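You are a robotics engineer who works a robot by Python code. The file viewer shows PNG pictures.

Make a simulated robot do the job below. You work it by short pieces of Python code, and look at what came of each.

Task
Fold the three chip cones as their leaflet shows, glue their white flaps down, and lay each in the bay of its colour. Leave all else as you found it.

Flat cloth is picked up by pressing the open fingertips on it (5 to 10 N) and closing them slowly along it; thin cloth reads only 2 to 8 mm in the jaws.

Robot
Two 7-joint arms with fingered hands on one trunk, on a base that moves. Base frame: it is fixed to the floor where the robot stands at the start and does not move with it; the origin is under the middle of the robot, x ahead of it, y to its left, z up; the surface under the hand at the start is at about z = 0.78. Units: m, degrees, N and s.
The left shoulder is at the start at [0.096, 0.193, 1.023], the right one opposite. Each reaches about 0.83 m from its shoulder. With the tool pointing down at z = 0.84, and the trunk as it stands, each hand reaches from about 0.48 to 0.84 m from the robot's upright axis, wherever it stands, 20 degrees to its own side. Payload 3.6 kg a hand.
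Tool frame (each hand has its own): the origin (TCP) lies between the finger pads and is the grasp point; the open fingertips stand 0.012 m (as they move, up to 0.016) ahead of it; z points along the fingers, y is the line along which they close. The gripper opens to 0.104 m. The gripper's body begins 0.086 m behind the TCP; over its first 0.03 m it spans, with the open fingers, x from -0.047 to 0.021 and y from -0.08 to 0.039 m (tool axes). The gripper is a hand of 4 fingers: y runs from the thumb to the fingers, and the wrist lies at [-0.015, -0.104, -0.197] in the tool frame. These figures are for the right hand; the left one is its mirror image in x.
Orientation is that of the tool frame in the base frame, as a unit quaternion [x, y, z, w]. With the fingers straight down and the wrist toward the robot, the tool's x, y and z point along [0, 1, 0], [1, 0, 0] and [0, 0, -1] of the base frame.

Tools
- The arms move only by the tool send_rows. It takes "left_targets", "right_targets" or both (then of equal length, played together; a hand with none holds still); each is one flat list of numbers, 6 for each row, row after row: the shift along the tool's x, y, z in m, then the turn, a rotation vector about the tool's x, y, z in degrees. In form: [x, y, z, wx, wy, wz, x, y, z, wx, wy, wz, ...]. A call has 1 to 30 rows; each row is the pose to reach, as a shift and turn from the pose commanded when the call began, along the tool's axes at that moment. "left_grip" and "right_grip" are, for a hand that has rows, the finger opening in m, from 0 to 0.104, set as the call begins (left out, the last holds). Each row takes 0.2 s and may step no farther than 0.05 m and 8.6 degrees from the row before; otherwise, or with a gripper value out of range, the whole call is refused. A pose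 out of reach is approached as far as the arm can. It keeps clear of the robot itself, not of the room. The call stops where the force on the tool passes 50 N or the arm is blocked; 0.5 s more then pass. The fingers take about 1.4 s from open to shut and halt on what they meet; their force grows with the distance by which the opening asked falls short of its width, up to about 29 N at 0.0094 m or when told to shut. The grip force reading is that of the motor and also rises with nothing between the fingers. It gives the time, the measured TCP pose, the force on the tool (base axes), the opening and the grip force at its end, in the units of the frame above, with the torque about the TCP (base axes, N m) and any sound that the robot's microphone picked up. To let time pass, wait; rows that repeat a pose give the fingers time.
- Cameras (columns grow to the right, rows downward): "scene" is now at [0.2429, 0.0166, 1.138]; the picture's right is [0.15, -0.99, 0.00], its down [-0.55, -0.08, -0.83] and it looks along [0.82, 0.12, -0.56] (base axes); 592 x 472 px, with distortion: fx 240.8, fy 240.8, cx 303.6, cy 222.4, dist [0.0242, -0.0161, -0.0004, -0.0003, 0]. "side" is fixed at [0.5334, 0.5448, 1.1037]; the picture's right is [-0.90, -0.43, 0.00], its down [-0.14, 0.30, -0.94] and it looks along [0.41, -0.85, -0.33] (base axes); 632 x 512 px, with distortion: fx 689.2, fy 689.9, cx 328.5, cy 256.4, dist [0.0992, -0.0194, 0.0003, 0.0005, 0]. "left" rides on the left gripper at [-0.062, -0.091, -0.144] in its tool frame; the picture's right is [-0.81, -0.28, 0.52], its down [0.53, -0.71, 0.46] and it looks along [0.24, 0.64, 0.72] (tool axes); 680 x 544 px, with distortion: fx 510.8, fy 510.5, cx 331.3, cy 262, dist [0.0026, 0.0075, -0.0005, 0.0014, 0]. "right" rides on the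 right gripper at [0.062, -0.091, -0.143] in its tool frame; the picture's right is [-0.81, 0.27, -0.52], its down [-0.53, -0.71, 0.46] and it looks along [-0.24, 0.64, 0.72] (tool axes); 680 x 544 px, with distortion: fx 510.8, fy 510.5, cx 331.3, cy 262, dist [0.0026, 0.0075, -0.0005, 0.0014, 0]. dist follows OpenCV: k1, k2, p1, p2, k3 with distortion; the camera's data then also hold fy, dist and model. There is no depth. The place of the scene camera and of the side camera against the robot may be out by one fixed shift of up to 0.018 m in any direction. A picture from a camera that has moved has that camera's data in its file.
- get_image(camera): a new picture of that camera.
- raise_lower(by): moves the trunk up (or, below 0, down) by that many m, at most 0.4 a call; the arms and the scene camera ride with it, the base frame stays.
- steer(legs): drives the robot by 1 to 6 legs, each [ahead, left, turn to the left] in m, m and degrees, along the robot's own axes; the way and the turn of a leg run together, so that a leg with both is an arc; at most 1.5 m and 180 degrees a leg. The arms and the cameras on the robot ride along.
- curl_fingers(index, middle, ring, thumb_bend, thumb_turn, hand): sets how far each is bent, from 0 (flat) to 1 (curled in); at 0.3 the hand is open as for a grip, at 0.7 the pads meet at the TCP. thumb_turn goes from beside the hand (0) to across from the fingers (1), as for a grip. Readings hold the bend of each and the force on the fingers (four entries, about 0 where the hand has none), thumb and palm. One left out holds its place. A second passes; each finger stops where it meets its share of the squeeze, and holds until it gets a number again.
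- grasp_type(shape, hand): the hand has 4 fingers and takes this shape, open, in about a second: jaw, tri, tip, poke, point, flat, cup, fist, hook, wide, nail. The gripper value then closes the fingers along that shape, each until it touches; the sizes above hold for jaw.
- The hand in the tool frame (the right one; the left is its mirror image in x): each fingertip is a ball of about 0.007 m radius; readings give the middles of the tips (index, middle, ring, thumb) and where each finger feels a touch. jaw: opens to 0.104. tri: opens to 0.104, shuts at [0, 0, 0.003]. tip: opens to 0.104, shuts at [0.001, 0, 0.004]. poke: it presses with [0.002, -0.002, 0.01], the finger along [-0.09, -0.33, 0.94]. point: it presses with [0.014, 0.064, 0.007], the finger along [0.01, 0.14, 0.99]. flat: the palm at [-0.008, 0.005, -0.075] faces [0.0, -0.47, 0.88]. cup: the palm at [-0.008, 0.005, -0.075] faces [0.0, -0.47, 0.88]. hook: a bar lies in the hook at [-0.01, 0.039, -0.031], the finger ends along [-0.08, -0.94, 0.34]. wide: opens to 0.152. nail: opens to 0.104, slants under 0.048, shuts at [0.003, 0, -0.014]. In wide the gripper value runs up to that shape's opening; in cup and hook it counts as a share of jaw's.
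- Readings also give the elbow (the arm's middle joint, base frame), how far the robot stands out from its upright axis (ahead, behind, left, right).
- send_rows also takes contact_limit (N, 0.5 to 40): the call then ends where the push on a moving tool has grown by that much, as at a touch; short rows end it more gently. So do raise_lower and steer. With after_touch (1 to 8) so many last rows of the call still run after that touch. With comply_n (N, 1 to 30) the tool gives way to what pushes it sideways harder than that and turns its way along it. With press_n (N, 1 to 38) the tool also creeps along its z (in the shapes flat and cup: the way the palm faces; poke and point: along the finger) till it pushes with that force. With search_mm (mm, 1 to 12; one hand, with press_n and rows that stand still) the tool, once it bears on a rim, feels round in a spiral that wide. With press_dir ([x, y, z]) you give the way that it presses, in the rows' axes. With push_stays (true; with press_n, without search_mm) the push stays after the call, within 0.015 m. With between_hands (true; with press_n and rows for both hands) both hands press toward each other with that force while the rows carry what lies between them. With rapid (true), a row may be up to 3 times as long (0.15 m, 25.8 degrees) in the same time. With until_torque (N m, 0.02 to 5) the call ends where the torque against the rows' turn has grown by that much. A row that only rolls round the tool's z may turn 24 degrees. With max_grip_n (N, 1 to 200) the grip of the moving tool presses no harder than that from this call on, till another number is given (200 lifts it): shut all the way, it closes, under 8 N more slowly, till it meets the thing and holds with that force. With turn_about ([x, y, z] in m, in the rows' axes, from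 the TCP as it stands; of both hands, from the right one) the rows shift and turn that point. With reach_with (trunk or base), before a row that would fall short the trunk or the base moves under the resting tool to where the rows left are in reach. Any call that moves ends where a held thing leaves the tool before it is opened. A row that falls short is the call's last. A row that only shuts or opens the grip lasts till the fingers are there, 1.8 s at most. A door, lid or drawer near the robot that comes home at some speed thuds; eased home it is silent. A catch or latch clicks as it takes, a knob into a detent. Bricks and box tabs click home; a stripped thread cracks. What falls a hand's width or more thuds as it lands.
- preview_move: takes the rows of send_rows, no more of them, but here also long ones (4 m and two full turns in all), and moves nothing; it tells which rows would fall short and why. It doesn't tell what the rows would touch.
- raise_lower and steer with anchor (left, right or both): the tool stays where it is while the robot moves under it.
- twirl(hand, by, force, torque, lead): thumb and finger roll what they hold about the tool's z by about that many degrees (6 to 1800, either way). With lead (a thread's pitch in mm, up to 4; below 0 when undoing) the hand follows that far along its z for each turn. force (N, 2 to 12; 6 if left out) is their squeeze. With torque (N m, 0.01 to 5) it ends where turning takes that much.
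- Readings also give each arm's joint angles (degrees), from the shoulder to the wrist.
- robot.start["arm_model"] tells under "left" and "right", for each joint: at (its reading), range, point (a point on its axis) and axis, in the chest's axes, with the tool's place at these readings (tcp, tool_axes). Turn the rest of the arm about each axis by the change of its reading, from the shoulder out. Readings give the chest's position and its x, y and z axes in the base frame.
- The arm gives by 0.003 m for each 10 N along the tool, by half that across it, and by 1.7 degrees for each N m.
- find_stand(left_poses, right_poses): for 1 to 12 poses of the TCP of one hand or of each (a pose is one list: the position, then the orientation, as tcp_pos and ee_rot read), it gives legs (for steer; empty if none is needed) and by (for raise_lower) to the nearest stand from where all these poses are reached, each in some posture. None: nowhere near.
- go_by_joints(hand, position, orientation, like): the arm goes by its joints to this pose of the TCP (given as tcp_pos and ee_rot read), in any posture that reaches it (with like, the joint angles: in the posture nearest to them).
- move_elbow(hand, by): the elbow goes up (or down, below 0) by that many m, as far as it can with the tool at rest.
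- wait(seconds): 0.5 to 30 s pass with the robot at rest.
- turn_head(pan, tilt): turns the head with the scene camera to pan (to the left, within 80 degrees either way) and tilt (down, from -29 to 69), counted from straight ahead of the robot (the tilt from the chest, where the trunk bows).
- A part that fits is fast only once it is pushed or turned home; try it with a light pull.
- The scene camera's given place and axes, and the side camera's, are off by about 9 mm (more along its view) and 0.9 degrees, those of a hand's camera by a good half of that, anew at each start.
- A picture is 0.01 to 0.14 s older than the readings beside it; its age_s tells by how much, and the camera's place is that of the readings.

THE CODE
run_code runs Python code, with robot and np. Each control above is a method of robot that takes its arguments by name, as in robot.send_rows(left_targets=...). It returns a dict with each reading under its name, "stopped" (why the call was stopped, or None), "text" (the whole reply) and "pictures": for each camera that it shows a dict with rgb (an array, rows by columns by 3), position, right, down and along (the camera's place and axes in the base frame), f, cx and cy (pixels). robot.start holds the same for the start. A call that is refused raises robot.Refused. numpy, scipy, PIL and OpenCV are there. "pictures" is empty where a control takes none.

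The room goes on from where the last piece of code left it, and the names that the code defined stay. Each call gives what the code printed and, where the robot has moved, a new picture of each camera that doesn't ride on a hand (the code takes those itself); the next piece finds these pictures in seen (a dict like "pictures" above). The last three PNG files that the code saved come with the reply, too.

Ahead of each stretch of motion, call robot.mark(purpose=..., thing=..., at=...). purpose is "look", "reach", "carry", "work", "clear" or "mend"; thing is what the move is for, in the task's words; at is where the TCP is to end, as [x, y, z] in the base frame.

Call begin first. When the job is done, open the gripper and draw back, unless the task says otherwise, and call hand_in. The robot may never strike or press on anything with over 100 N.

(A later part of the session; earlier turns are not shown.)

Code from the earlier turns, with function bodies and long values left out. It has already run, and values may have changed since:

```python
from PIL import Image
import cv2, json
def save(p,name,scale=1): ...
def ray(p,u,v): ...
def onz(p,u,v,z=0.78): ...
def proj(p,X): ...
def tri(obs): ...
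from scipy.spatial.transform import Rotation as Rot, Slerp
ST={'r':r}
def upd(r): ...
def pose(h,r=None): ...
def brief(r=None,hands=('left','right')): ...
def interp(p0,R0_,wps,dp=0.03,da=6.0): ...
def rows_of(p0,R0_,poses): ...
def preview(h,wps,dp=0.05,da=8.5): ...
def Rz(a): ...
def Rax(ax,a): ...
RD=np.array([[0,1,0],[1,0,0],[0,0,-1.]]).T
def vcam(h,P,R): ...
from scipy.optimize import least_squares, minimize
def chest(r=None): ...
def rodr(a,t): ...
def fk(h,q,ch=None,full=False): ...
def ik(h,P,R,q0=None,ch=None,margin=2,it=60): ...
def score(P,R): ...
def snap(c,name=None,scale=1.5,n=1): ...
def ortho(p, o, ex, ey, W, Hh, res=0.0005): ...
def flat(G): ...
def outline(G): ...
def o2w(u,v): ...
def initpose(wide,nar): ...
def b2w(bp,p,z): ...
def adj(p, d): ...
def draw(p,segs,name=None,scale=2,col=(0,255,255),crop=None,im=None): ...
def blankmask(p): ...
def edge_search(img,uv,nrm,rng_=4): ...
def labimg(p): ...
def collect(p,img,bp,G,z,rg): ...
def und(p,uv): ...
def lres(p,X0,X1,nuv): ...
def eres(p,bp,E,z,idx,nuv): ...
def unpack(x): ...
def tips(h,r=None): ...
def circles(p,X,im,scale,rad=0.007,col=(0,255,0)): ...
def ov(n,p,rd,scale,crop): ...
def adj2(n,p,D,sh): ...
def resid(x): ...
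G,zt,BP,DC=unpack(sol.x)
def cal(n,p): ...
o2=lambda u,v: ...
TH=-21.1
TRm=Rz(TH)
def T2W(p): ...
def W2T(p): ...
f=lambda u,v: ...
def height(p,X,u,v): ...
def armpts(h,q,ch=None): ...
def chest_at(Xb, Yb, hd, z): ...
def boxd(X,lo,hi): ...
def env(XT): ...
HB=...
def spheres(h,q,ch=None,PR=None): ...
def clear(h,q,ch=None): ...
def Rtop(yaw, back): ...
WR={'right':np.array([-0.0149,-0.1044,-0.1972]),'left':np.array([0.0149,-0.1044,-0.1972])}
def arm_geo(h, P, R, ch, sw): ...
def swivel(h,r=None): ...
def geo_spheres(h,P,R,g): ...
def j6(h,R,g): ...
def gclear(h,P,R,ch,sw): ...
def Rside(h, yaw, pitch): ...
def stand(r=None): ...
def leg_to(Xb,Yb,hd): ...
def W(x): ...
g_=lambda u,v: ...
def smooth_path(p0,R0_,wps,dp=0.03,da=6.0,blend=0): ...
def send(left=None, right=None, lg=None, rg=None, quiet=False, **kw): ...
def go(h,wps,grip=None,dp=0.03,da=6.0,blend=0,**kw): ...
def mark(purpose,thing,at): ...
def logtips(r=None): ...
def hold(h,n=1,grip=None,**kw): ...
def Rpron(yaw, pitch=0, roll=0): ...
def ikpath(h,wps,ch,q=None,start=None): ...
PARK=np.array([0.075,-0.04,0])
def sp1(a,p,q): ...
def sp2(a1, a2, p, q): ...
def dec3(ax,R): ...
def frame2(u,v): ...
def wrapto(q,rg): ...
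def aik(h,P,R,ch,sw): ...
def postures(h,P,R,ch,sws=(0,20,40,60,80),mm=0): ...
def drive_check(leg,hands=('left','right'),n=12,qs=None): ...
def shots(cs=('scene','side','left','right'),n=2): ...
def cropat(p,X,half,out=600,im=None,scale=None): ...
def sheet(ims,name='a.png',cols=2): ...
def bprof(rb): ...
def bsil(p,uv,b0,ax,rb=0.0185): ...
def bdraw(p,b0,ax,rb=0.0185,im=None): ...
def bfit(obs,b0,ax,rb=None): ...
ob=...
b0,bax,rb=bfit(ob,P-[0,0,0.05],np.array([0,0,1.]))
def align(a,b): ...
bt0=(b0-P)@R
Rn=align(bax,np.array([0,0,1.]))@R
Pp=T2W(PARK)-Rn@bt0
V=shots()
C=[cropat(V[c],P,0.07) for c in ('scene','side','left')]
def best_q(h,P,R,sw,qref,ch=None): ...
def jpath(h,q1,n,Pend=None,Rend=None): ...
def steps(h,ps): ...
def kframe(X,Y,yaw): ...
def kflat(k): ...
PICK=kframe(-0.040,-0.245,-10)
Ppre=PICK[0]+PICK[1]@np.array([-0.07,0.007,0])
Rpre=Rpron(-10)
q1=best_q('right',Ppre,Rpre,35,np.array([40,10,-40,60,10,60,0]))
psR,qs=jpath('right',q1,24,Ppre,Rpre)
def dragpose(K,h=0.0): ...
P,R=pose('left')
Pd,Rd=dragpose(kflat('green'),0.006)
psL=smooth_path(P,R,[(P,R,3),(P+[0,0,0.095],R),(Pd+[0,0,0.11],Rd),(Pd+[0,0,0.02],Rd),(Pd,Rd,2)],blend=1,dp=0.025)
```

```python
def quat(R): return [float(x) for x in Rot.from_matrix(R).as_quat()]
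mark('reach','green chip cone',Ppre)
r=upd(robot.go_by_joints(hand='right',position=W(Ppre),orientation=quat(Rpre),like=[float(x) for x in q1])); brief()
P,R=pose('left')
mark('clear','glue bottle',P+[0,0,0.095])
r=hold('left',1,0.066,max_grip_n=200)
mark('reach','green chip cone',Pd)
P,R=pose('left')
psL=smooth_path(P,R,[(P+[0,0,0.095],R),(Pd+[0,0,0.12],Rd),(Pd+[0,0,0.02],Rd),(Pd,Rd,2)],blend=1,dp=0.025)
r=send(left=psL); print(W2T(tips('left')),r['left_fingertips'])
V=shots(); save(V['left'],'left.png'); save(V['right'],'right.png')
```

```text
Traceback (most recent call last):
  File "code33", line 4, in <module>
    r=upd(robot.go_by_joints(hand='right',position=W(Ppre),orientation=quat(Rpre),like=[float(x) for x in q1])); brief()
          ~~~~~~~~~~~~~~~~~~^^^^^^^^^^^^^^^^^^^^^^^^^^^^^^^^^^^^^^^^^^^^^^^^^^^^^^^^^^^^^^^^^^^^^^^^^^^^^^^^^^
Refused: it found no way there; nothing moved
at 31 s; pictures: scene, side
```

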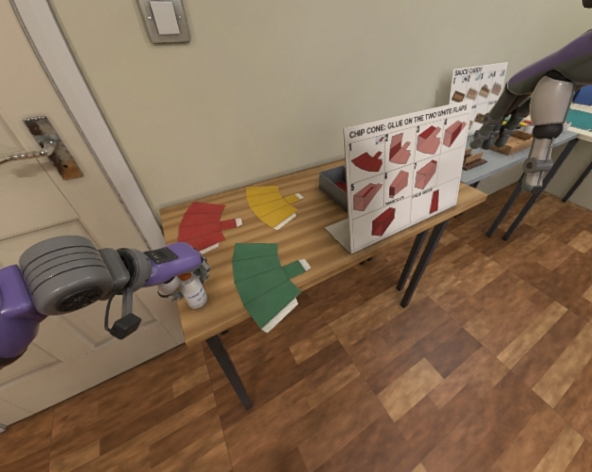

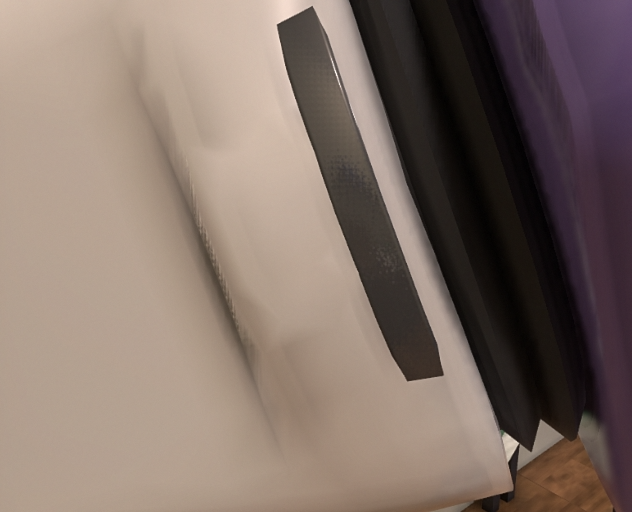

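```python
def rows_of(p0,R0_,poses):
    out=[];prev=np.zeros(3)
    for p,R in poses:
        v=Rot.from_matrix(R0_.T@R).as_rotvec(); a=np.linalg.norm(v)
        if a>1e-6:
            v2=v-v/a*2*np.pi
            if np.linalg.norm(v2-prev)<np.linalg.norm(v-prev): v=v2
        prev=v; out+=list(R0_.T@(p-p0))+list(np.degrees(v))
    return [float(x) for x in out]
def resample(p0,R0_,ps,n,wa=0.005):
    al=[(p0,R0_)]+list(ps); d=[0]+[np.hypot(np.linalg.norm(a[0]-b[0]),wa*np.degrees(Rot.from_matrix(a[1].T@b[1]).magnitude()))+1e-7 for a,b in zip(al,al[1:])]
    s=np.cumsum(d); t=np.linspace(0,s[-1],n+1)[1:]; t[-1]=s[-1]
    Rs=Slerp(s,Rot.from_matrix(np.array([a[1] for a in al])))(t).as_matrix(); Ps=np.array([a[0] for a in al])
    return [(np.array([np.interp(x,s,Ps[:,i]) for i in range(3)]),R) for x,R in zip(t,Rs)]
FB=np.array([[0.005,0.045,-0.045,0.014],[-0.025,0.045,-0.045,0.014],[0.005,0.06,-0.005,0.014],[-0.025,0.06,-0.005,0.014],[0,-0.06,-0.03,0.014],[0,-0.058,0,0.01]])
def handsph(h,P,R,fingers=True):
    hb=np.r_[HB,[[*WR['right'],0.055]],FB] if fingers else np.r_[HB,[[*WR['right'],0.055]]]
    hb=hb.copy()
    if h=='left': hb[:,0]*=-1
    return np.c_[P+hb[:,:3]@R.T,hb[:,3]]
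def sdist(A,B): return float((np.linalg.norm(A[:,None,:3]-B[None,:,:3],axis=2)-A[:,None,3]-B[None,:,3]).min())
psR,qs=jpath('right',q1,80,Ppre,Rpre); psR=resample(*pose('right'),psR,40); print(steps('right',psR))
P,R=pose('left')
pl=smooth_path(P,R,[(P+[0,0,0.10],R),(Pd+[0,0,0.12],Rd),(Pd+[0,0,0.02],Rd),(Pd,Rd,2)],blend=1,dp=0.025)
psL=[(P,R)]*20+[(P,R)]*3+resample(P,R,pl,17); print(steps('left',psL))
print([round(sdist(handsph('left',*a),handsph('right',*b)),3) for a,b in zip(psL,psR)][20:])
sub=psR[1::2]
print(robot.preview_move(right_targets=rows_of(*pose('right'),sub))['text'])
```

```text
(np.float64(0.026), np.float64(7.8))
(np.float64(0.026), np.float64(3.2))
[0.15, 0.146, 0.143, 0.142, 0.145, 0.151, 0.155, 0.151, 0.146, 0.143, 0.141, 0.13, 0.124, 0.125, 0.131, 0.133, 0.13, 0.128, 0.127, 0.125]
every row is in reach
right fingertips at the last pose, as now bent (base frame): [[0.54, 0.012, 0.836], [0.533, -0.003, 0.837], [0.52, -0.016, 0.837], [0.536, 0.007, 0.719]]
at 31 s; pictures: scene, side
```

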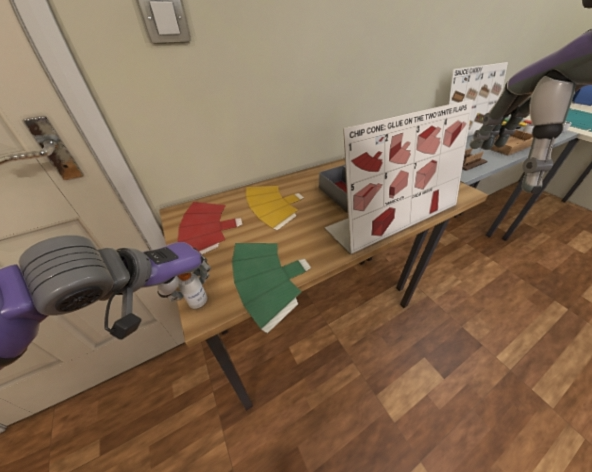

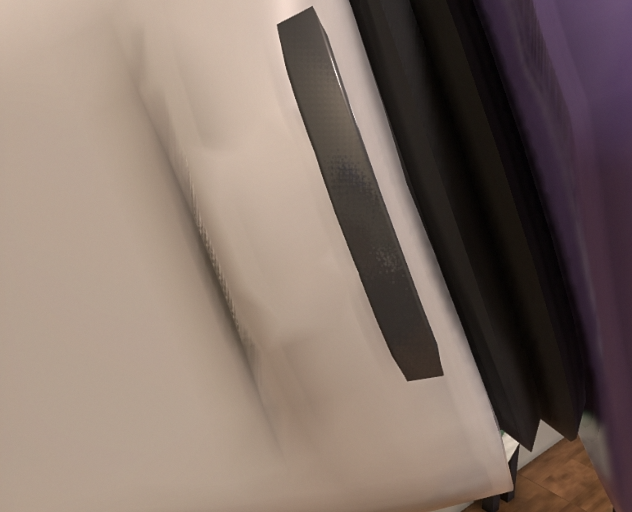

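```python
mark('reach','green chip cone',Ppre)
r=send(right=psR[:20],rg=0.04,quiet=True); print(r['stopped'],r['right_joint angles'])
if not r['stopped']:
    mark('reach','green chip cone',Pd)
    r=send(left=psL[20:],right=psR[20:],lg=0.066); print(W2T(tips('left')),r['left_fingertips'],W2T(tips('right'))); logtips()
V=shots(); save(V['left'],'left.png'); save(V['right'],'right.png')
```

```text
None [71.7, 33.9, -48.6, 92.5, -38.1, 85.9, -74.5]
t 40.3 stopped: None
  left p [0.676, -0.0436, 0.7962] q [0.983, -0.186, 0.002, -0.001] F [-1.1, -0.2, 0.2] open 0.0662 gf 0.1 ff [0.1, 0.1, 0.0, 0.0, 0.0, 0.1] J [76.9, 31.6, -46.5, 88.6, 63.1, -67.2, -18.3] elb [0.7264, 0.334, 0.9461]
  right p [0.5361, 0.0091, 0.7788] q [0.615, 0.349, 0.348, 0.616] F [-0.8, 0.3, -0.4] open 0.0402 gf 0.1 ff [0.1, 0.1, 0.0, 0.0, 0.0, 0.1] J [32.3, 18.4, -50.1, 77.4, 31.7, 65.3, -20.1] elb [0.116, 0.152, 0.825]
  > left joints allow a turn about the tool's z of: [80.0, -110.0]
  > right joints allow a turn about the tool's z of: [100.0, -290.0]
[[ 0.0358 -0.2634  0.0129]
 [ 0.0535 -0.2629  0.0131]
 [ 0.07   -0.2641  0.0159]
 [ 0.0423 -0.1812  0.0142]] [[-0.0063, 0.0405, 0.0042], [0.0114, 0.0399, 0.004], [0.0279, 0.041, 0.0013], [-0.0002, -0.0417, 0.0031]] [[-0.1023 -0.219   0.0269]
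 [-0.1052 -0.2351  0.0267]
 [-0.1125 -0.2508  0.0257]
 [-0.1038 -0.2246 -0.0283]]
at 40 s; pictures: scene, side, left.png, right.png
```

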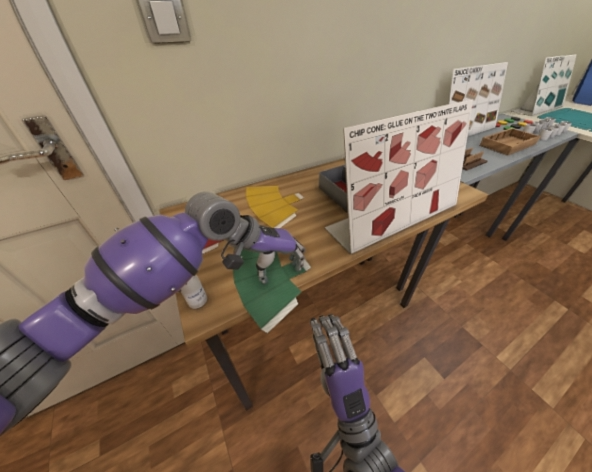

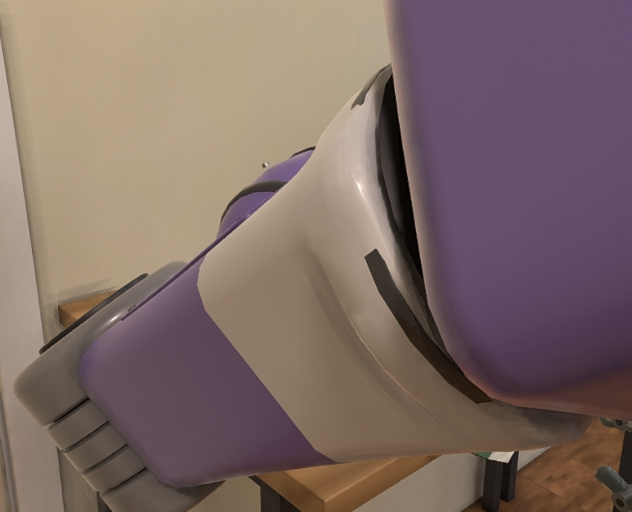

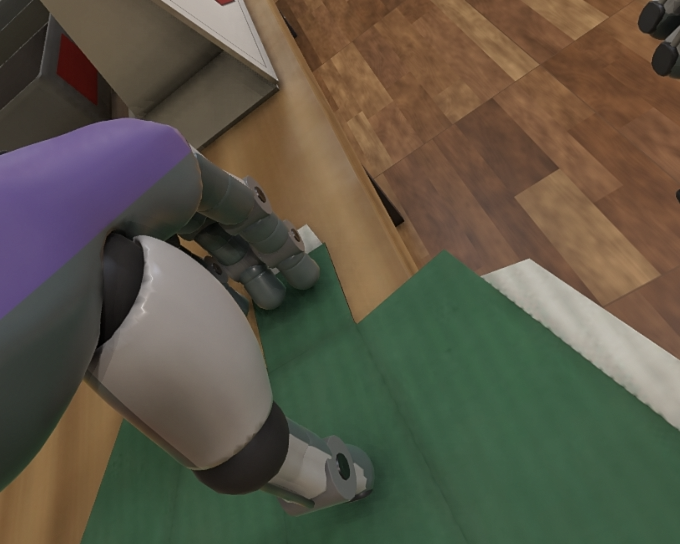

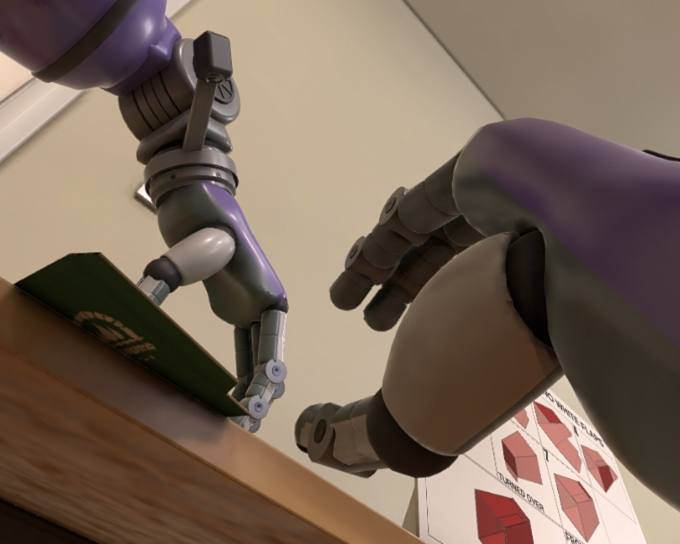

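```python
def kout(K): return np.array([K[0]+K[1]@np.r_[a+(b-a)*t,0] for a,b in outline(G)[:17] for t in np.linspace(0,1,5)])
def sweep(K0,ps,P0,R0_,others):
    o={k:9 for k in list(others)+['bottle','leaf']}; mn=9
    for p,R in ps:
        M=R@R0_.T; X=kout((p+M@(K0[0]-P0),M@K0[1])); XT=W2T(X)
        for k in others: o[k]=min(o[k],np.linalg.norm(X[:,None,:2]-kout(kflat(k))[None,:,:2],axis=2).min())
        o['bottle']=min(o['bottle'],np.linalg.norm(XT[:,:2]-PARK[:2],axis=1).min()-0.019); o['leaf']=min(o['leaf'],boxd(XT*[1,1,0],[0.015,-0.83,-1],[0.138,-0.403,1]).min())
        mn=min(mn,W2T(p+R@np.array([0,-0.0417,0]))[0])
    return {k:round(float(v),3) for k,v in o.items()},round(mn,3)
K0=kflat('green'); Pa,Ra=dragpose(K0); Pb,Rb=dragpose(PICK)
ps=interp(Pa,Ra,[(Pb,Rb)],0.012,4); print(len(ps),sweep(K0,ps,Pa,Ra,['red','yellow']))
mark('reach','green chip cone',Pa)
Rt=Rax([1,0,0],-0.7)
print((Ra@Rt@np.array([0,-0.0417,0.0031]))[2],(Ra@Rt@np.array([0,0.0405,0.0042]))[2])
r=go('left',[(Pa-[0,0,0.004],Ra@Rt)],dp=0.002,contact_limit=4); print(W2T(tips('left')))
```

```text
21 ({'red': 0.029, 'yellow': 0.052, 'bottle': 0.025, 'leaf': 0.052}, np.float64(0.021))
-0.003609217580777208 -0.0037048980187463876
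t 41.7 stopped: stopped in row 5 (left hand): the force on the tool changed by as much as was asked; the commanded pose now lies on the row's line, as far along as the tool got
  left p [0.6761, -0.0439, 0.7939] q [0.983, -0.186, -0.001, 0.003] F [-0.5, -0.4, 1.3] open 0.0667 gf 0.0 ff [0.0, 0.3, 0.1, 0.0, 0.4, 0.0] J [76.6, 31.5, -46.3, 88.2, 63.3, -66.5, -18.8] elb [0.7264, 0.3357, 0.9436]
  > left joints allow a turn about the tool's z of: [80.0, -150.0]
  > stopped in row 5 (left hand): the force on the tool changed by as much as was asked; the commanded pose now lies on the row's line, as far along as the tool got
[[ 0.036  -0.2637  0.011 ]
 [ 0.0537 -0.2632  0.0111]
 [ 0.0702 -0.2643  0.0138]
 [ 0.0425 -0.1815  0.0115]]
at 42 s; pictures: scene, side
```

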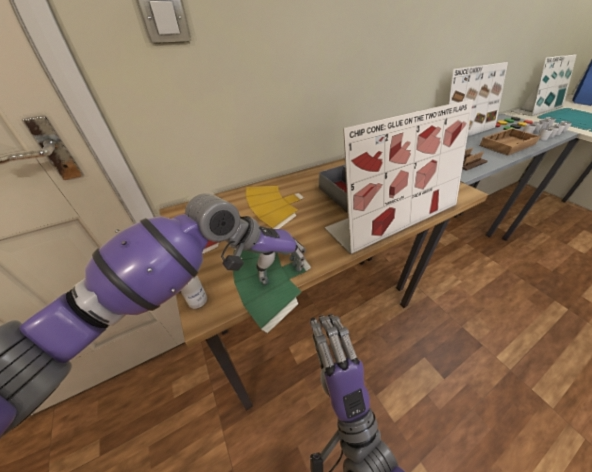

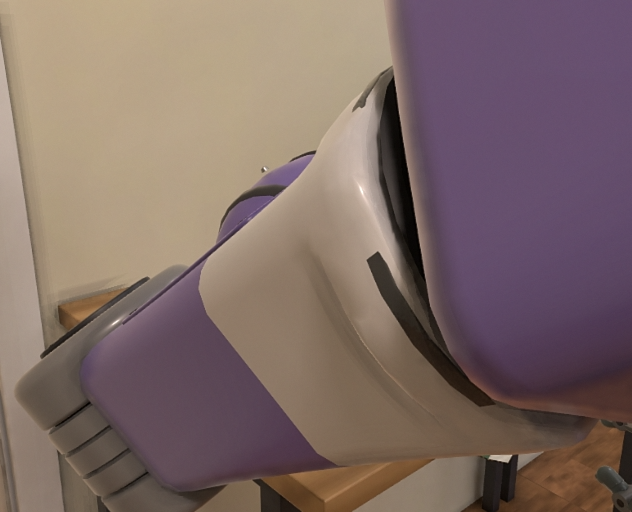

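```python
P,R=pose('left'); M=PICK[1]@K0[1].T
Pe=PICK[0]+M@(P-K0[0]); Pe[2]=P[2]; Re=M@R
mark('work','green chip cone',Pe)
ps=[(P,R)]*2+interp(P,R,[(Pe,Re)],0.012,4.5)
r=send(left=ps,press_n=5); print(W2T(tips('left')))
V=shots()
def kdraw(p,K,im=None,scale=1.5): return draw(p,[(K[0]+K[1]@np.r_[a,0],K[0]+K[1]@np.r_[b,0]) for a,b in outline(G)],scale=scale,im=im)
Image.fromarray(kdraw(V['left'],(PICK[0]+[0,0,0.002],PICK[1]))).save('left.png');Image.fromarray(kdraw(V['right'],(PICK[0]+[0,0,0.002],PICK[1]))).save('right.png')
```

```text
t 46.2 stopped: None
  left p [0.6791, -0.0933, 0.7929] q [0.873, 0.487, -0.002, 0.001] F [-0.6, 0.9, 4.3] open 0.066 gf 0.0 ff [0.0, 0.3, 0.1, 0.0, 4.9, 0.1] J [74.8, 8.0, -44.2, 82.8, 1.8, -93.8, 62.4] elb [0.6366, 0.2534, 0.9171]
  > left joints allow a turn about the tool's z of: [130.0, -70.0]
[[ 0.1017 -0.2818  0.0097]
 [ 0.1044 -0.2643  0.0098]
 [ 0.1085 -0.2483  0.0125]
 [ 0.024  -0.2632  0.011 ]]
at 46 s; pictures: scene, side, left.png, right.png
```

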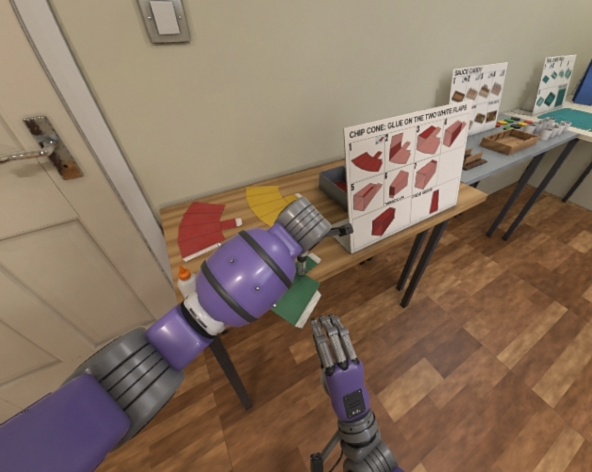

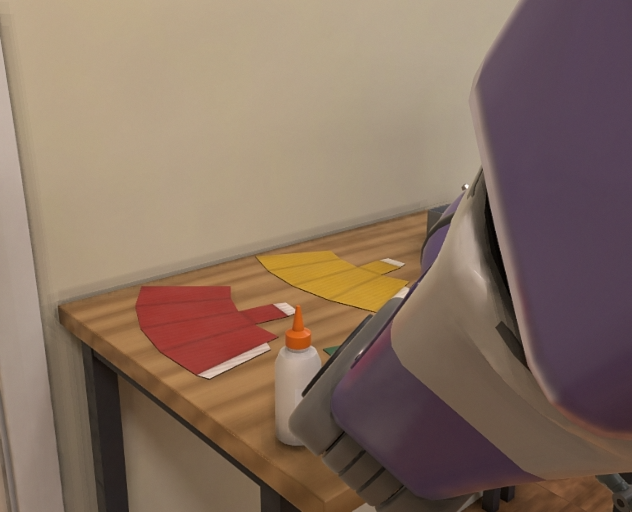

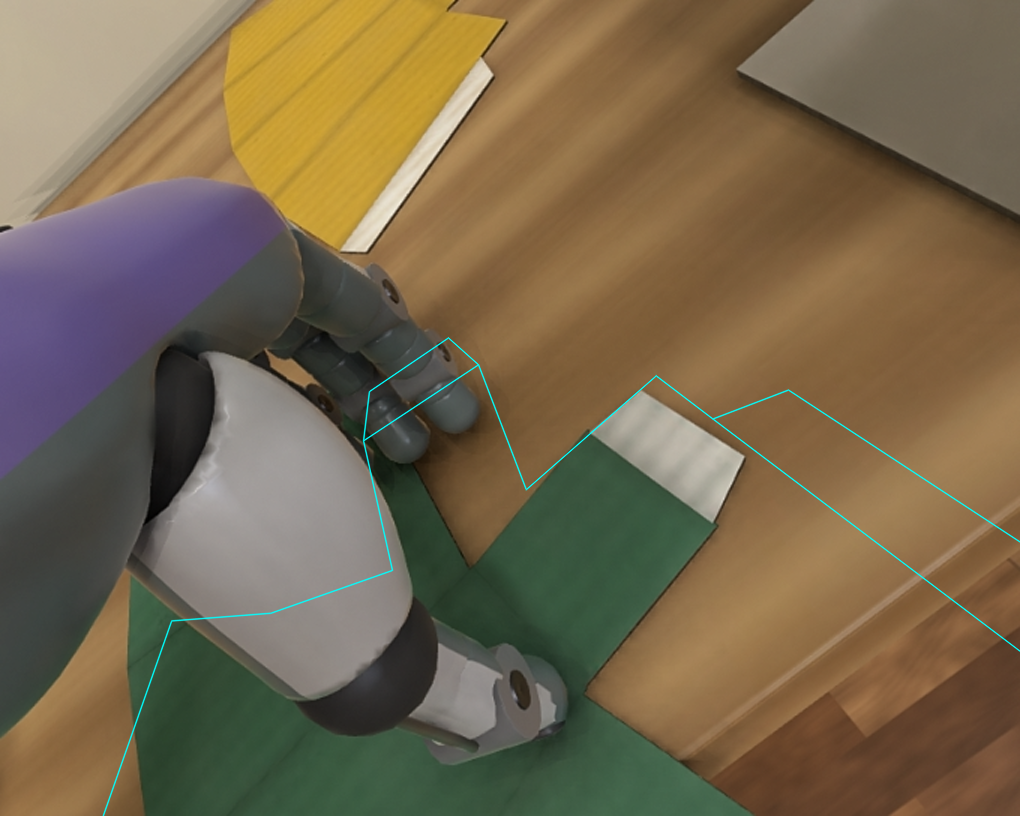

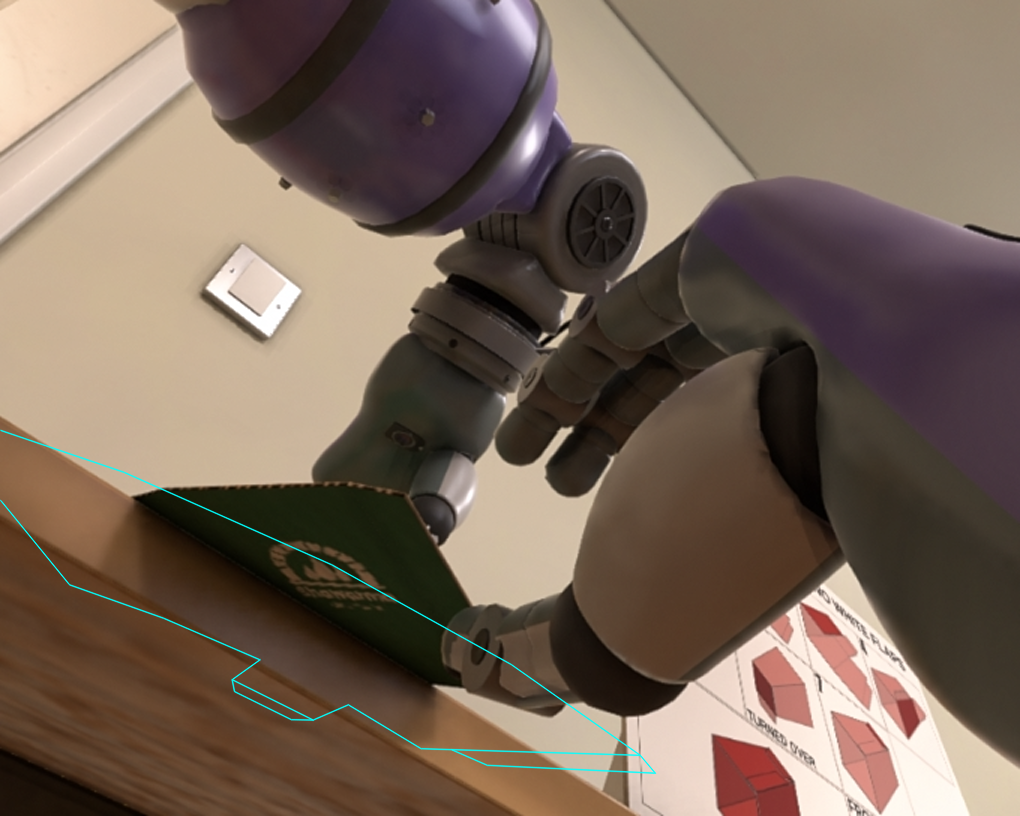

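```python
FP=flat(G); TK=0.0015
CRE={'C':('B',FP['B'][3],FP['B'][2]),'D':('C',FP['C'][3],FP['C'][2]),'A':('B',FP['B'][1],FP['B'][0]),'F':('A',FP['A'][1],FP['A'][0]),'E':('B',FP['B'][2],FP['B'][1]),'T':('E',FP['E'][2],FP['E'][1])}
AN='CDAFET'
def ptrans(ang):
    # pose of each panel in the cone frame, for the six crease angles (degrees, up = positive)
    T={'B':(np.eye(3),np.zeros(3))}
    for k,a in zip(AN,ang):
        par,p0,p1=CRE[k]; p0=np.r_[p0,0]; d=np.r_[p1,0]-p0; d/=np.linalg.norm(d); Rk=rodr(d,np.radians(a)); Rp,tp=T[par]
        T[k]=(Rp@Rk,Rp@(p0-Rk@p0)+tp)
    return T
def panels(K,ang,off=0):
    T=ptrans(ang); return {k:K[0]+(np.c_[FP[k],np.full(4,off)]@T[k][0].T+T[k][1])@K[1].T for k in T}
EDG=[('B',3,0),('A',3,0),('A',1,2),('C',3,0),('C',1,2),('D',3,0),('D',1,2),('D',2,3),('F',0,1),('F',1,2),('F',3,0),('E',0,1),('E',2,3),('T',0,1),('T',1,2),('T',2,3)]
CRS=[('B',0,1),('B',2,3),('C',2,3),('F',2,3),('B',1,2),('E',1,2)]
def cdraw(p,K,ang,im=None,scale=1,col=(0,255,255)):
    Pn=panels(K,ang); return draw(p,[(Pn[k][i],Pn[k][(i+1)%4]) for k in Pn for i in range(4)],scale=scale,im=im,col=col)
def kmove(K,x): return K[0]+x[:3],Rot.from_rotvec(x[3:6]).as_matrix()@K[1]
print({k:v.round(4).tolist() for k,v in panels((np.zeros(3),np.eye(3)),[89.4,89.4,89.4,89.4,84,84]).items()})
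def colmask(p,k):
    hsv=cv2.cvtColor(cv2.GaussianBlur(p['rgb'].astype(np.uint8),(3,3),0),cv2.COLOR_RGB2HSV).astype(int); h,s,v=hsv[...,0],hsv[...,1],hsv[...,2]
    return dict(green=(h>33)&(h<88)&(s>75),red=((h<5)|(h>172))&(s>130),yellow=(h>=19)&(h<32)&(s>170))[k]
def fitflat(Vs,k,bp,z,rgs=(8,5,3,3)):
    bp=np.array(bp,float); E=np.array(outline(G)); dat=[(p,labimg(p),cv2.dilate(colmask(p,k).astype(np.uint8),np.ones((7,7)))) for p in Vs]
    for rg in rgs:
        ob=[]
        for p,img,m in dat:
            o=collect(p,img,bp,G,z,rg if p['f']>300 else min(rg,3))
            if len(o):
                o=o[m[o[:,2].round().astype(int),o[:,1].round().astype(int)]>0]
                if len(o): ob.append((p,o[:,0].astype(int),und(p,o[:,1:])))
        s=least_squares(lambda x:np.concatenate([eres(p,x,E,z,i,n) for p,i,n in ob]),bp,loss='cauchy',f_scale=0.7,x_scale=[.001,.001,.01]); bp=s.x
    print('fit',len(s.fun),(abs(s.fun)<1.5).sum(),np.median(abs(s.fun)).round(2),W2T([*bp[:2],z]),np.degrees(bp[2])-TH); return bp
def bp_from(p,pts,z):
    A=np.array([a for a,uv in pts]);B=np.array([onz(p,*uv,z)[:2] for a,uv in pts]); a=A-A.mean(0);b=B-B.mean(0)
    th=np.arctan2(np.sum(a[:,0]*b[:,1]-a[:,1]*b[:,0]),np.sum(a*b)); Rr=Rz(np.degrees(th))[:2,:2]; print('scale',np.linalg.norm(b)/np.linalg.norm(a)); return np.r_[B.mean(0)-Rr@A.mean(0),th]
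ZC=0.782
bp=bp_from(V['left'],[(FP['B'][1],g_(586,694)),(FP['B'][2],g_(470,567)),(FP['E'][1],g_(715,524)),(FP['E'][2],g_(590,432))],ZC)
BP['green']=fitflat([V['left'],V['scene']],'green',bp,ZC); zt=ZC
sheet([cdraw(cropat(V[c],kflat('green')[0]+kflat('green')[1]@[0.07,0,0],0.13,700),kflat('green'),[0]*6) for c in ('left','right','scene')]+[cropat(V['left'],tips('left')[3],0.02,700)])
```

```text
{'B': [[0.0, -0.0332, 0.0], [0.1142, -0.0212, 0.0], [0.1142, 0.0212, 0.0], [0.0, 0.0332, 0.0]], 'C': [[-0.0, 0.0332, 0.0], [0.1142, 0.0212, 0.0], [0.1186, 0.0212, 0.0422], [0.007, 0.0332, 0.066]], 'D': [[0.007, 0.0332, 0.066], [0.1186, 0.0212, 0.0422], [0.1186, -0.0212, 0.0421], [0.007, -0.0332, 0.0659]], 'A': [[0.007, -0.0332, 0.066], [0.1186, -0.0212, 0.0422], [0.1142, -0.0212, 0.0], [0.0, -0.0332, 0.0]], 'F': [[0.0084, -0.0179, 0.0657], [0.0901, -0.0092, 0.0483], [0.0998, -0.0232, 0.0462], [0.007, -0.0332, 0.066]], 'E': [[0.1142, -0.0212, 0.0], [0.1189, -0.0212, 0.0446], [0.1189, 0.0212, 0.0446], [0.1142, 0.0212, 0.0]], 'T': [[0.1189, -0.0212, 0.0446], [0.1029, -0.0153, 0.048], [0.1029, 0.0153, 0.048], [0.1189, 0.0212, 0.0446]]}
scale 0.9851587293977626
fit 64 54 0.47 [ 0.0159 -0.1562  0.003 ] -77.22861544761275
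at 46 s; pictures: a.png
```

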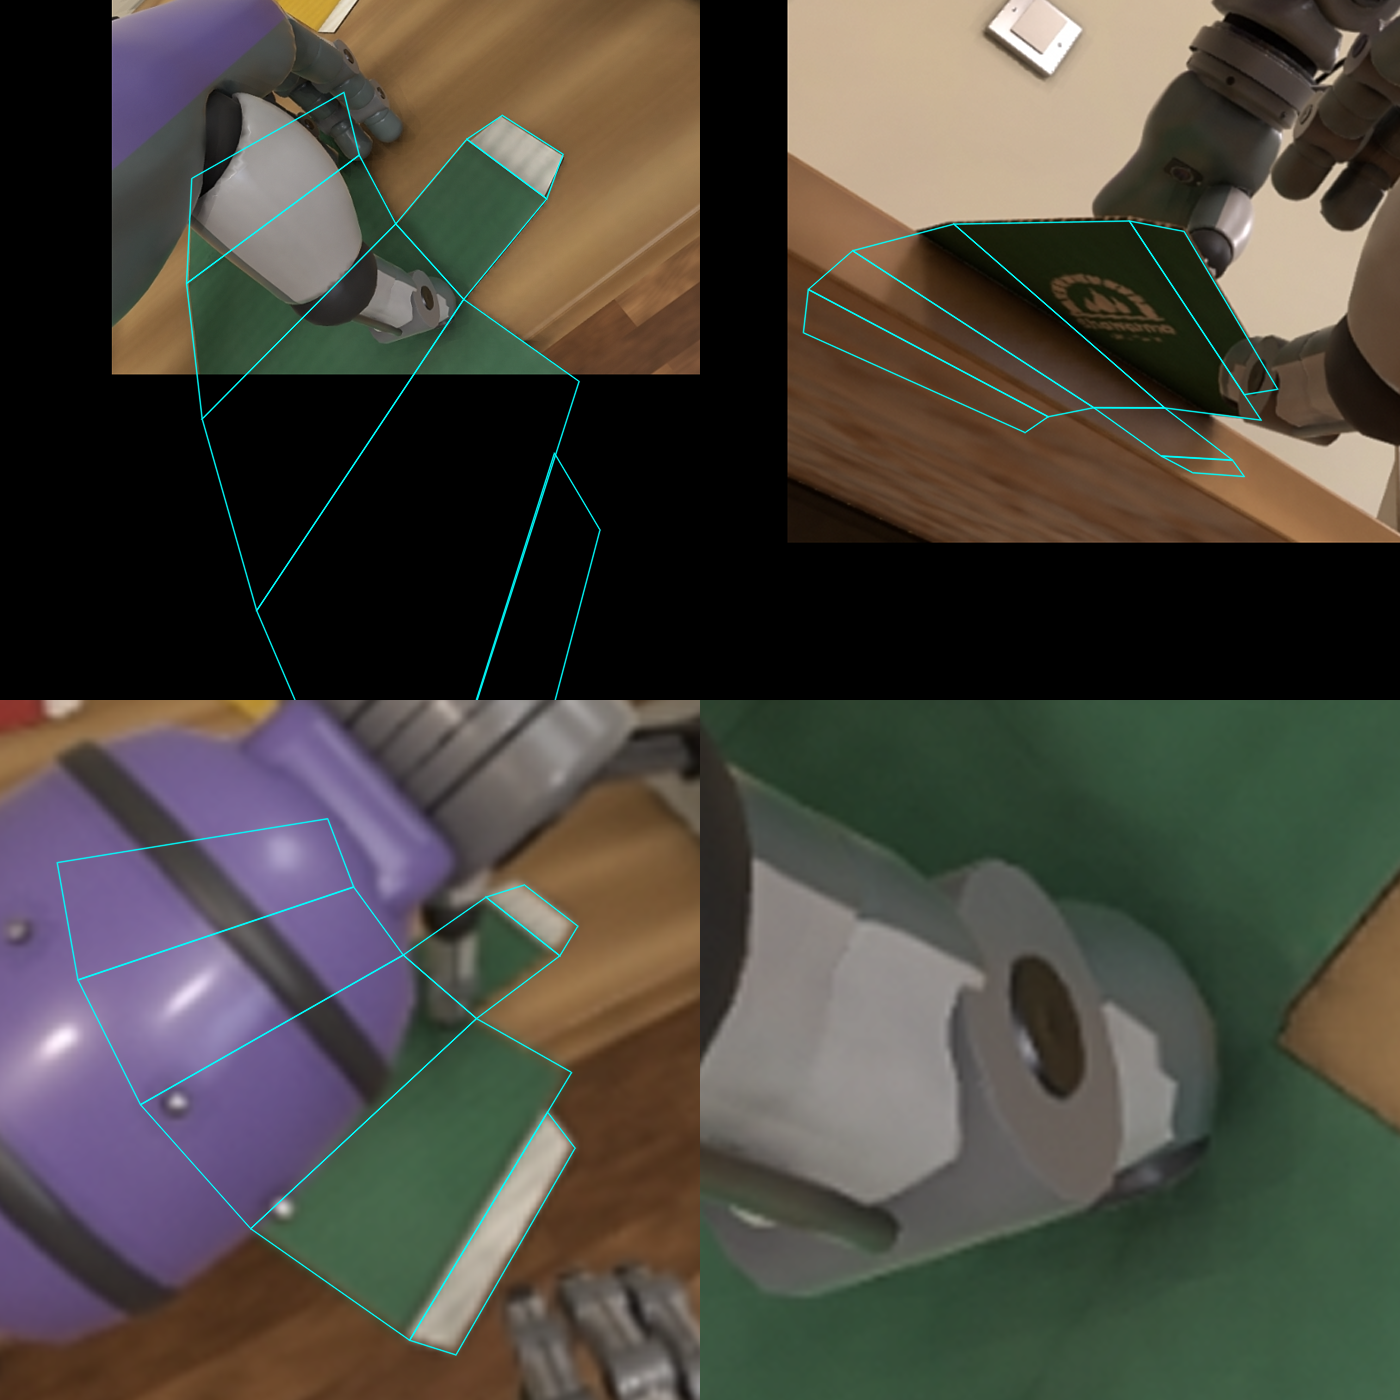

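```python
_env0=env
BOTNOW=[PARK.copy()]
def env(XT):
    e=_env0(XT)
    if BOTNOW[0] is not None:
        d=XT-BOTNOW[0]; rr=np.hypot(d[...,0],d[...,1])
        e['bottle']=np.minimum(np.hypot(np.maximum(rr-0.019,0),np.maximum(d[...,2]-0.075,0)),np.hypot(np.maximum(rr-0.006,0),np.maximum(d[...,2]-0.119,0)))
    return e
def widepose(K,h=0):
    a=np.array([0.052,0.128,0]);b=np.array([0.141,-0.002,0]); y=(b-a)/np.linalg.norm(b-a); z=np.array([0,0,-1.]); R=np.array([np.cross(y,z),y,z]).T
    return K[0]+K[1]@((a+b)/2-R[:,0]*0.003+[0,0,h]),K[1]@R
PICK=(np.r_[PICK[0][:2],ZC],PICK[1])
K0=kflat('green'); Pa,Ra=widepose(K0); Pb,Rb=widepose(PICK)
for P_,R_ in ((Pa,Ra),((Pa+Pb)/2,Rz(33)@Ra),(Pb,Rb)): print([(sw,round(float(gclear('left',P_,R_,chest(),sw)[0]),3)) for sw in (10,25,40,60)],postures('left',P_,R_,chest(),(40,)))
print(swivel('left'))
mark('mend','green chip cone',Pa)
P,R=pose('left'); Pw=Pa+[0,0,0.022]
r=go('left',[(P+[0,0,0.018],R),(Pw,Ra)],da=8)
r=upd(robot.grasp_type(shape='wide',hand='left')); print(r['left_fingertips'],r['left_bend'],r['left_opening'],swivel('left'),clear('left',r['left_joint angles'])); logtips()
V=shots(); sheet([cdraw(cropat(V[c],kflat('green')[0]+kflat('green')[1]@[0.09,0.05,0.03],0.13,700),kflat('green'),[0]*6) for c in ('left','right','scene','side')])
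```

```text
[(10, 0.039), (25, 0.038), (40, 0.04), (60, 0.044)] [(40, [96, 10, -39, 28, 76, -88, -92], 26), (40, [96, 10, -39, 28, -104, 88, 88], 26)]
[(10, 0.002), (25, 0.0), (40, 0.004), (60, 0.016)] [(40, [75, 23, -33, 73, 64, -76, -43], 39), (40, [75, 23, -33, 73, -116, 76, 137], 35)]
[(10, 0.041), (25, 0.034), (40, 0.031), (60, 0.035)] [(40, [64, 27, -32, 96, 38, -73, 3], 42)]
36
t 50.1 stopped: None
  left p [0.7204, -0.0742, 0.802] q [0.85, -0.527, 0.003, 0.001] F [1.3, -0.1, 0.4] open 0.068 gf 0.0 ff [0.0, 0.1, 0.0, 0.0, 0.0, 0.0] J [96.6, 13.1, -43.8, 34.5, 81.2, -87.6, -87.1] elb [0.6902, 0.2167, 1.019]
  > left joints allow a turn about the tool's z of: [0.0, -200.0]
[[-0.0058, 0.079, -0.0111], [0.0109, 0.0814, -0.0128], [0.0272, 0.08, -0.0138], [0.0, -0.0819, -0.0128]] [0.17, 0.17, 0.16, 0.0, 1.0] 0.1476 45 {'table': 0.076, 'wall': 0.248, 'leaf': 0.126, 'tray': 0.229, 'leg': 0.156, 'bottle': 0.05}
at 51 s; pictures: scene, side, a.png
```

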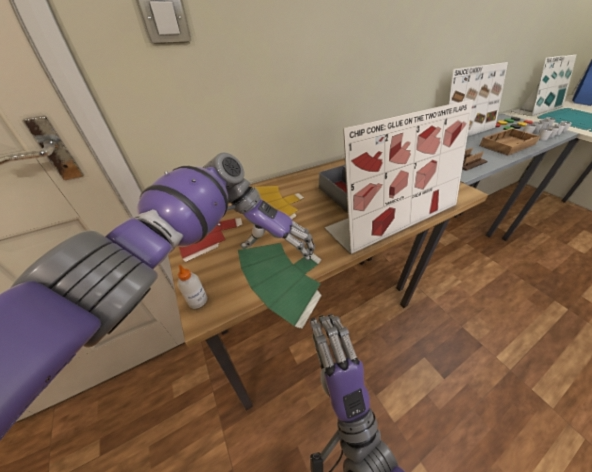

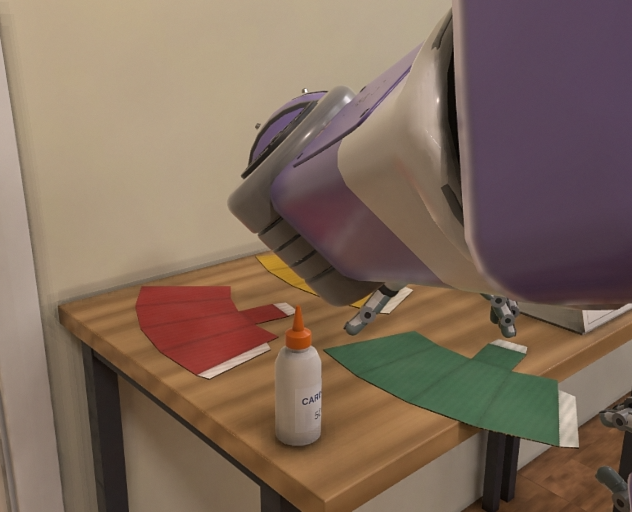

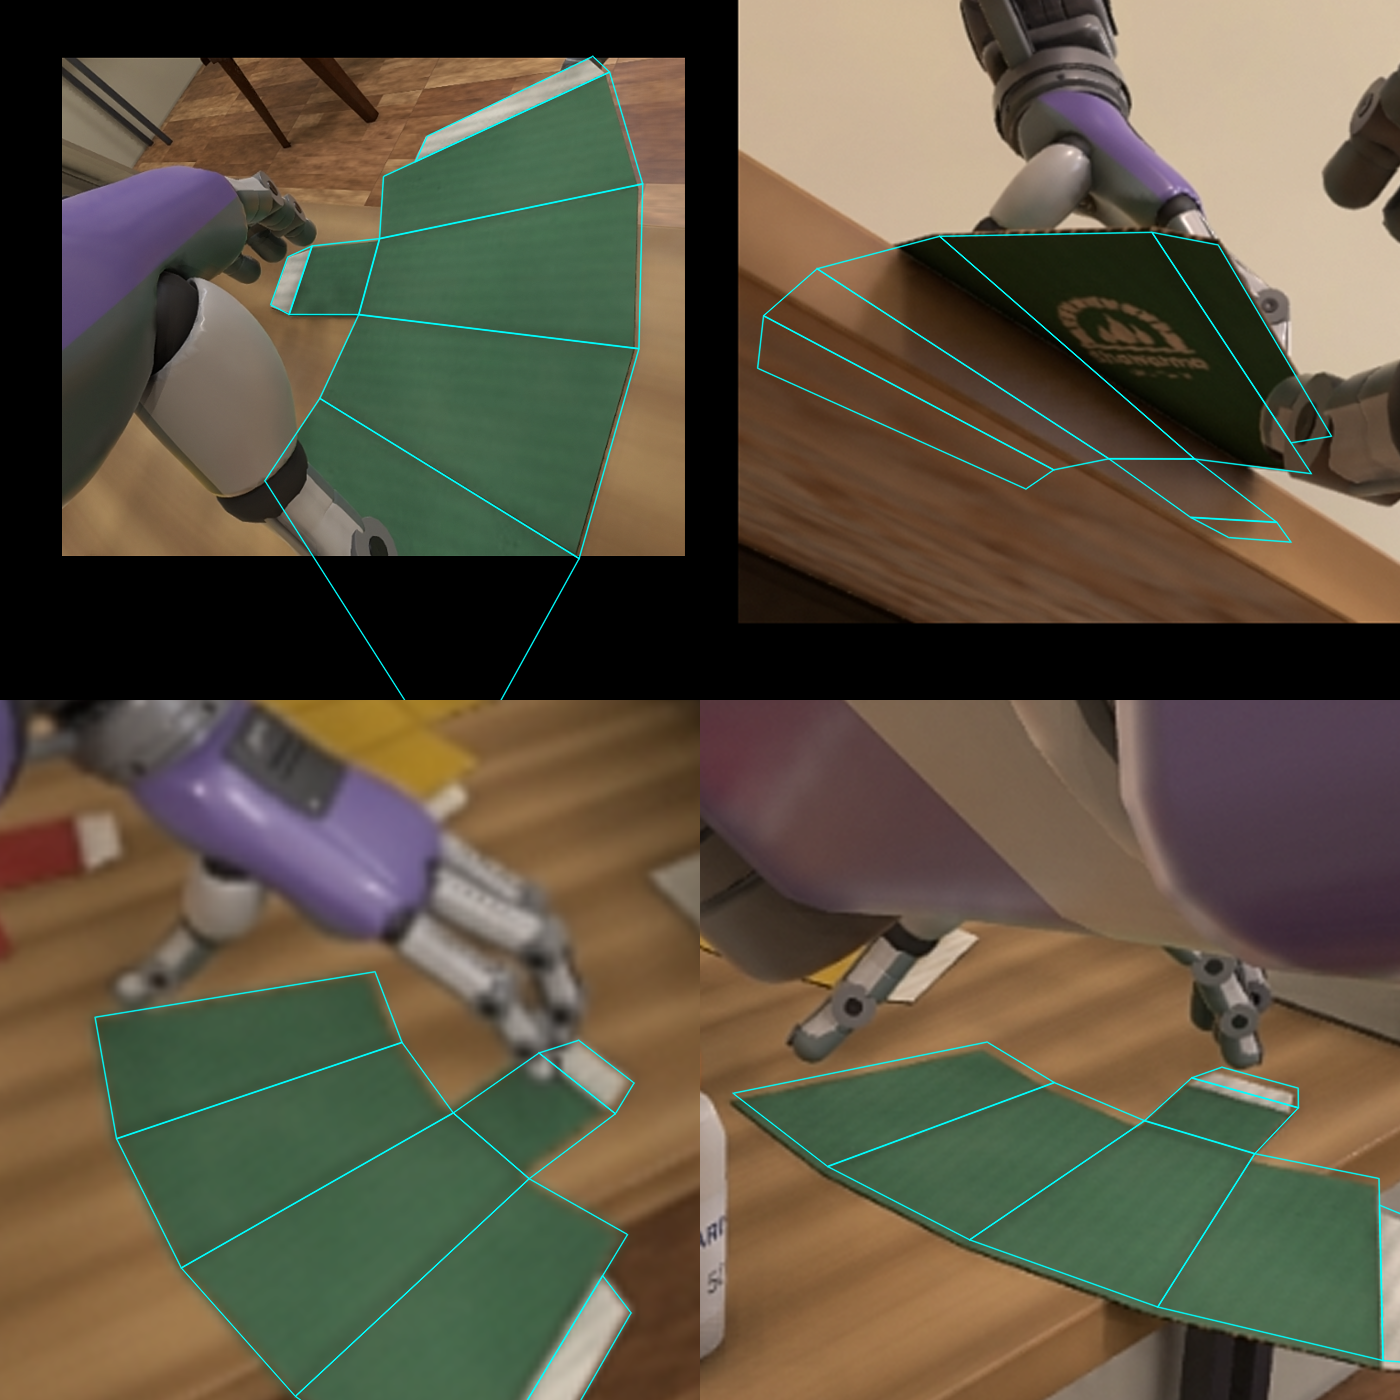

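```python
ZC=zt=0.7808
BP['green']=fitflat([V['left'],V['scene'],V['side']],'green',BP['green'],ZC,(4,3,3))
K0=kflat('green')
def dragpath(K0,mids,h=-0.0045):
    w=[widepose((np.r_[T2W([X,Y,0])[:2],ZC],TRm@Rz(a)),h) for X,Y,a in mids]; Pa,Ra=widepose(K0,h)
    return Pa,Ra,resample(Pa,Ra,smooth_path(Pa,Ra,w,0.006,2,blend=6),18,0.002)
for mids in ([(-0.04,-0.255,-10)],[(-0.005,-0.215,-62),(-0.03,-0.25,-35),(-0.04,-0.255,-10)],[(-0.01,-0.21,-65),(-0.03,-0.26,-40),(-0.04,-0.262,-12)]):
    Pa,Ra,ps=dragpath(K0,mids)
    print(mids,sweep(K0,ps,Pa,Ra,['red','yellow']))
    for sw in (30,45,60,80): print('  ',sw,[round(float(gclear('left',p,R,chest(),sw)[0]),3) for p,R in ps[::2]])
    print('   fingers X',[round(W2T(p+R@np.array([-0.006,0.08,0]))[0],3) for p,R in ps[::3]])
```

```text
fit 154 123 0.79 [ 0.0146 -0.1577  0.0018] -76.56469422932537
[(-0.04, -0.255, -10)] ({'red': 0.058, 'yellow': 0.053, 'bottle': 0.048, 'leaf': 0.042}, np.float64(0.046))
   30 [0.023, 0.009, 0.002, 0.001, -0.002, -0.0, 0.006, 0.014, 0.024]
   45 [0.026, 0.014, 0.008, 0.006, 0.003, 0.003, 0.008, 0.014, 0.023]
   60 [0.031, 0.023, 0.018, 0.014, 0.012, 0.012, 0.014, 0.019, 0.026]
   80 [0.041, 0.037, 0.031, 0.028, 0.027, 0.027, 0.029, 0.032, 0.037]
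   fingers X [np.float64(0.04), np.float64(0.047), np.float64(0.055), np.float64(0.065), np.float64(0.075), np.float64(0.085)]
[(-0.005, -0.215, -62), (-0.03, -0.25, -35), (-0.04, -0.255, -10)] ({'red': 0.063, 'yellow': 0.047, 'bottle': 0.061, 'leaf': 0.027}, np.float64(0.046))
   30 [0.033, 0.031, 0.025, 0.012, 0.007, 0.009, 0.009, 0.015, 0.024]
   45 [0.035, 0.033, 0.027, 0.014, 0.01, 0.01, 0.009, 0.014, 0.022]
   60 [0.039, 0.037, 0.032, 0.022, 0.018, 0.016, 0.015, 0.018, 0.025]
   80 [0.045, 0.045, 0.042, 0.037, 0.032, 0.029, 0.028, 0.031, 0.036]
   fingers X [np.float64(0.04), np.float64(0.049), np.float64(0.06), np.float64(0.072), np.float64(0.08), np.float64(0.087)]
[(-0.01, -0.21, -65), (-0.03, -0.26, -40), (-0.04, -0.262, -12)] ({'red': 0.064, 'yellow': 0.052, 'bottle': 0.067, 'leaf': 0.019}, np.float64(0.049))
   30 [0.033, 0.031, 0.026, 0.017, 0.013, 0.013, 0.013, 0.015, 0.022]
   45 [0.035, 0.033, 0.028, 0.018, 0.014, 0.012, 0.013, 0.014, 0.019]
   60 [0.039, 0.037, 0.033, 0.025, 0.021, 0.019, 0.017, 0.018, 0.023]
   80 [0.045, 0.045, 0.043, 0.039, 0.037, 0.033, 0.03, 0.03, 0.034]
   fingers X [np.float64(0.038), np.float64(0.04), np.float64(0.052), np.float64(0.068), np.float64(0.077), np.float64(0.085)]
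at 51 s; pictures: none, as the robot has not moved
```

```python
mids=[(-0.005,-0.215,-62),(-0.03,-0.25,-35),(-0.04,-0.255,-10)]
Pa,Ra,ps=dragpath(K0,mids)
mark('mend','green chip cone',Pa)
r=upd(robot.move_elbow(hand='left',by=0.055)); print(swivel('left'))
Rt=Rax([1,0,0],0.25)
print([(Ra@Rt@np.array(t))[2].round(4) for t in r['left_fingertips']])
r=go('left',[(Pa+[0,0,0.004],Ra@Rt)],dp=0.01,quiet=True)
r=go('left',[(Pa-[0,0,0.004],Ra@Rt)],dp=0.002,contact_limit=3); print(W2T(tips('left')))
dz=pose('left')[0][2]-Pa[2]
mark('work','green chip cone',ps[-1][0])
r=send(left=[pose('left')]*2+[(p+[0,0,dz],R@Rt) for p,R in ps[:7]],press_n=4); print(swivel('left'),clear('left',r['left_joint angles']))
P,R=pose('left'); M=R@(Ra@Rt).T; Kp=(np.r_[(P+M@(K0[0]-Pa))[:2],ZC],Rz(np.degrees(np.arctan2(M[1,0],M[0,0])))@K0[1])
V=shots(); sheet([cdraw(cropat(V[c],Kp[0]+Kp[1]@[0.07,0.03,0.0],0.13,600),Kp,[0]*6) for c in ('left','scene')])
```

```text
96
[np.float64(0.015), np.float64(0.0137), np.float64(0.0168), np.float64(0.0154)]
t 55.3 stopped: stopped in row 4 (left hand): the force on the tool changed by as much as was asked; the commanded pose now lies on the row's line, as far along as the tool got
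  left p [0.7206, -0.0752, 0.7743] q [0.851, -0.524, 0.002, 0.002] F [-0.1, -0.1, 1.7] open 0.1519 gf 0.1 ff [0.0, 1.7, 0.1, 0.0, 0.1, 0.0] J [107.3, 14.0, -96.9, 26.2, 131.9, -73.5, -96.1] elb [0.6933, 0.2043, 1.0526]
  > left joints allow a turn about the tool's z of: [0.0, -50.0]
  > stopped in row 4 (left hand): the force on the tool changed by as much as was asked; the commanded pose now lies on the row's line, as far along as the tool got
[[ 0.0352 -0.2941  0.0108]
 [ 0.0469 -0.3062  0.0082]
 [ 0.0599 -0.317   0.0128]
 [ 0.1515 -0.1736  0.0102]]
t 57.6 stopped: None
  left p [0.7038, -0.0985, 0.7754] q [0.946, -0.326, 0.002, -0.001] F [-1.0, 0.0, 3.3] open 0.1519 gf 0.1 ff [0.1, 3.5, 0.1, 0.1, 0.0, 0.0] J [109.6, 23.8, -101.1, 52.6, 124.2, -47.3, -60.0] elb [0.7306, 0.2431, 1.0637]
  > left joints allow a turn about the tool's z of: [20.0, -20.0]
100 {'table': 0.047, 'wall': 0.292, 'leaf': 0.107, 'tray': 0.202, 'leg': 0.144, 'bottle': 0.05}
at 58 s; pictures: scene, side, a.png
```

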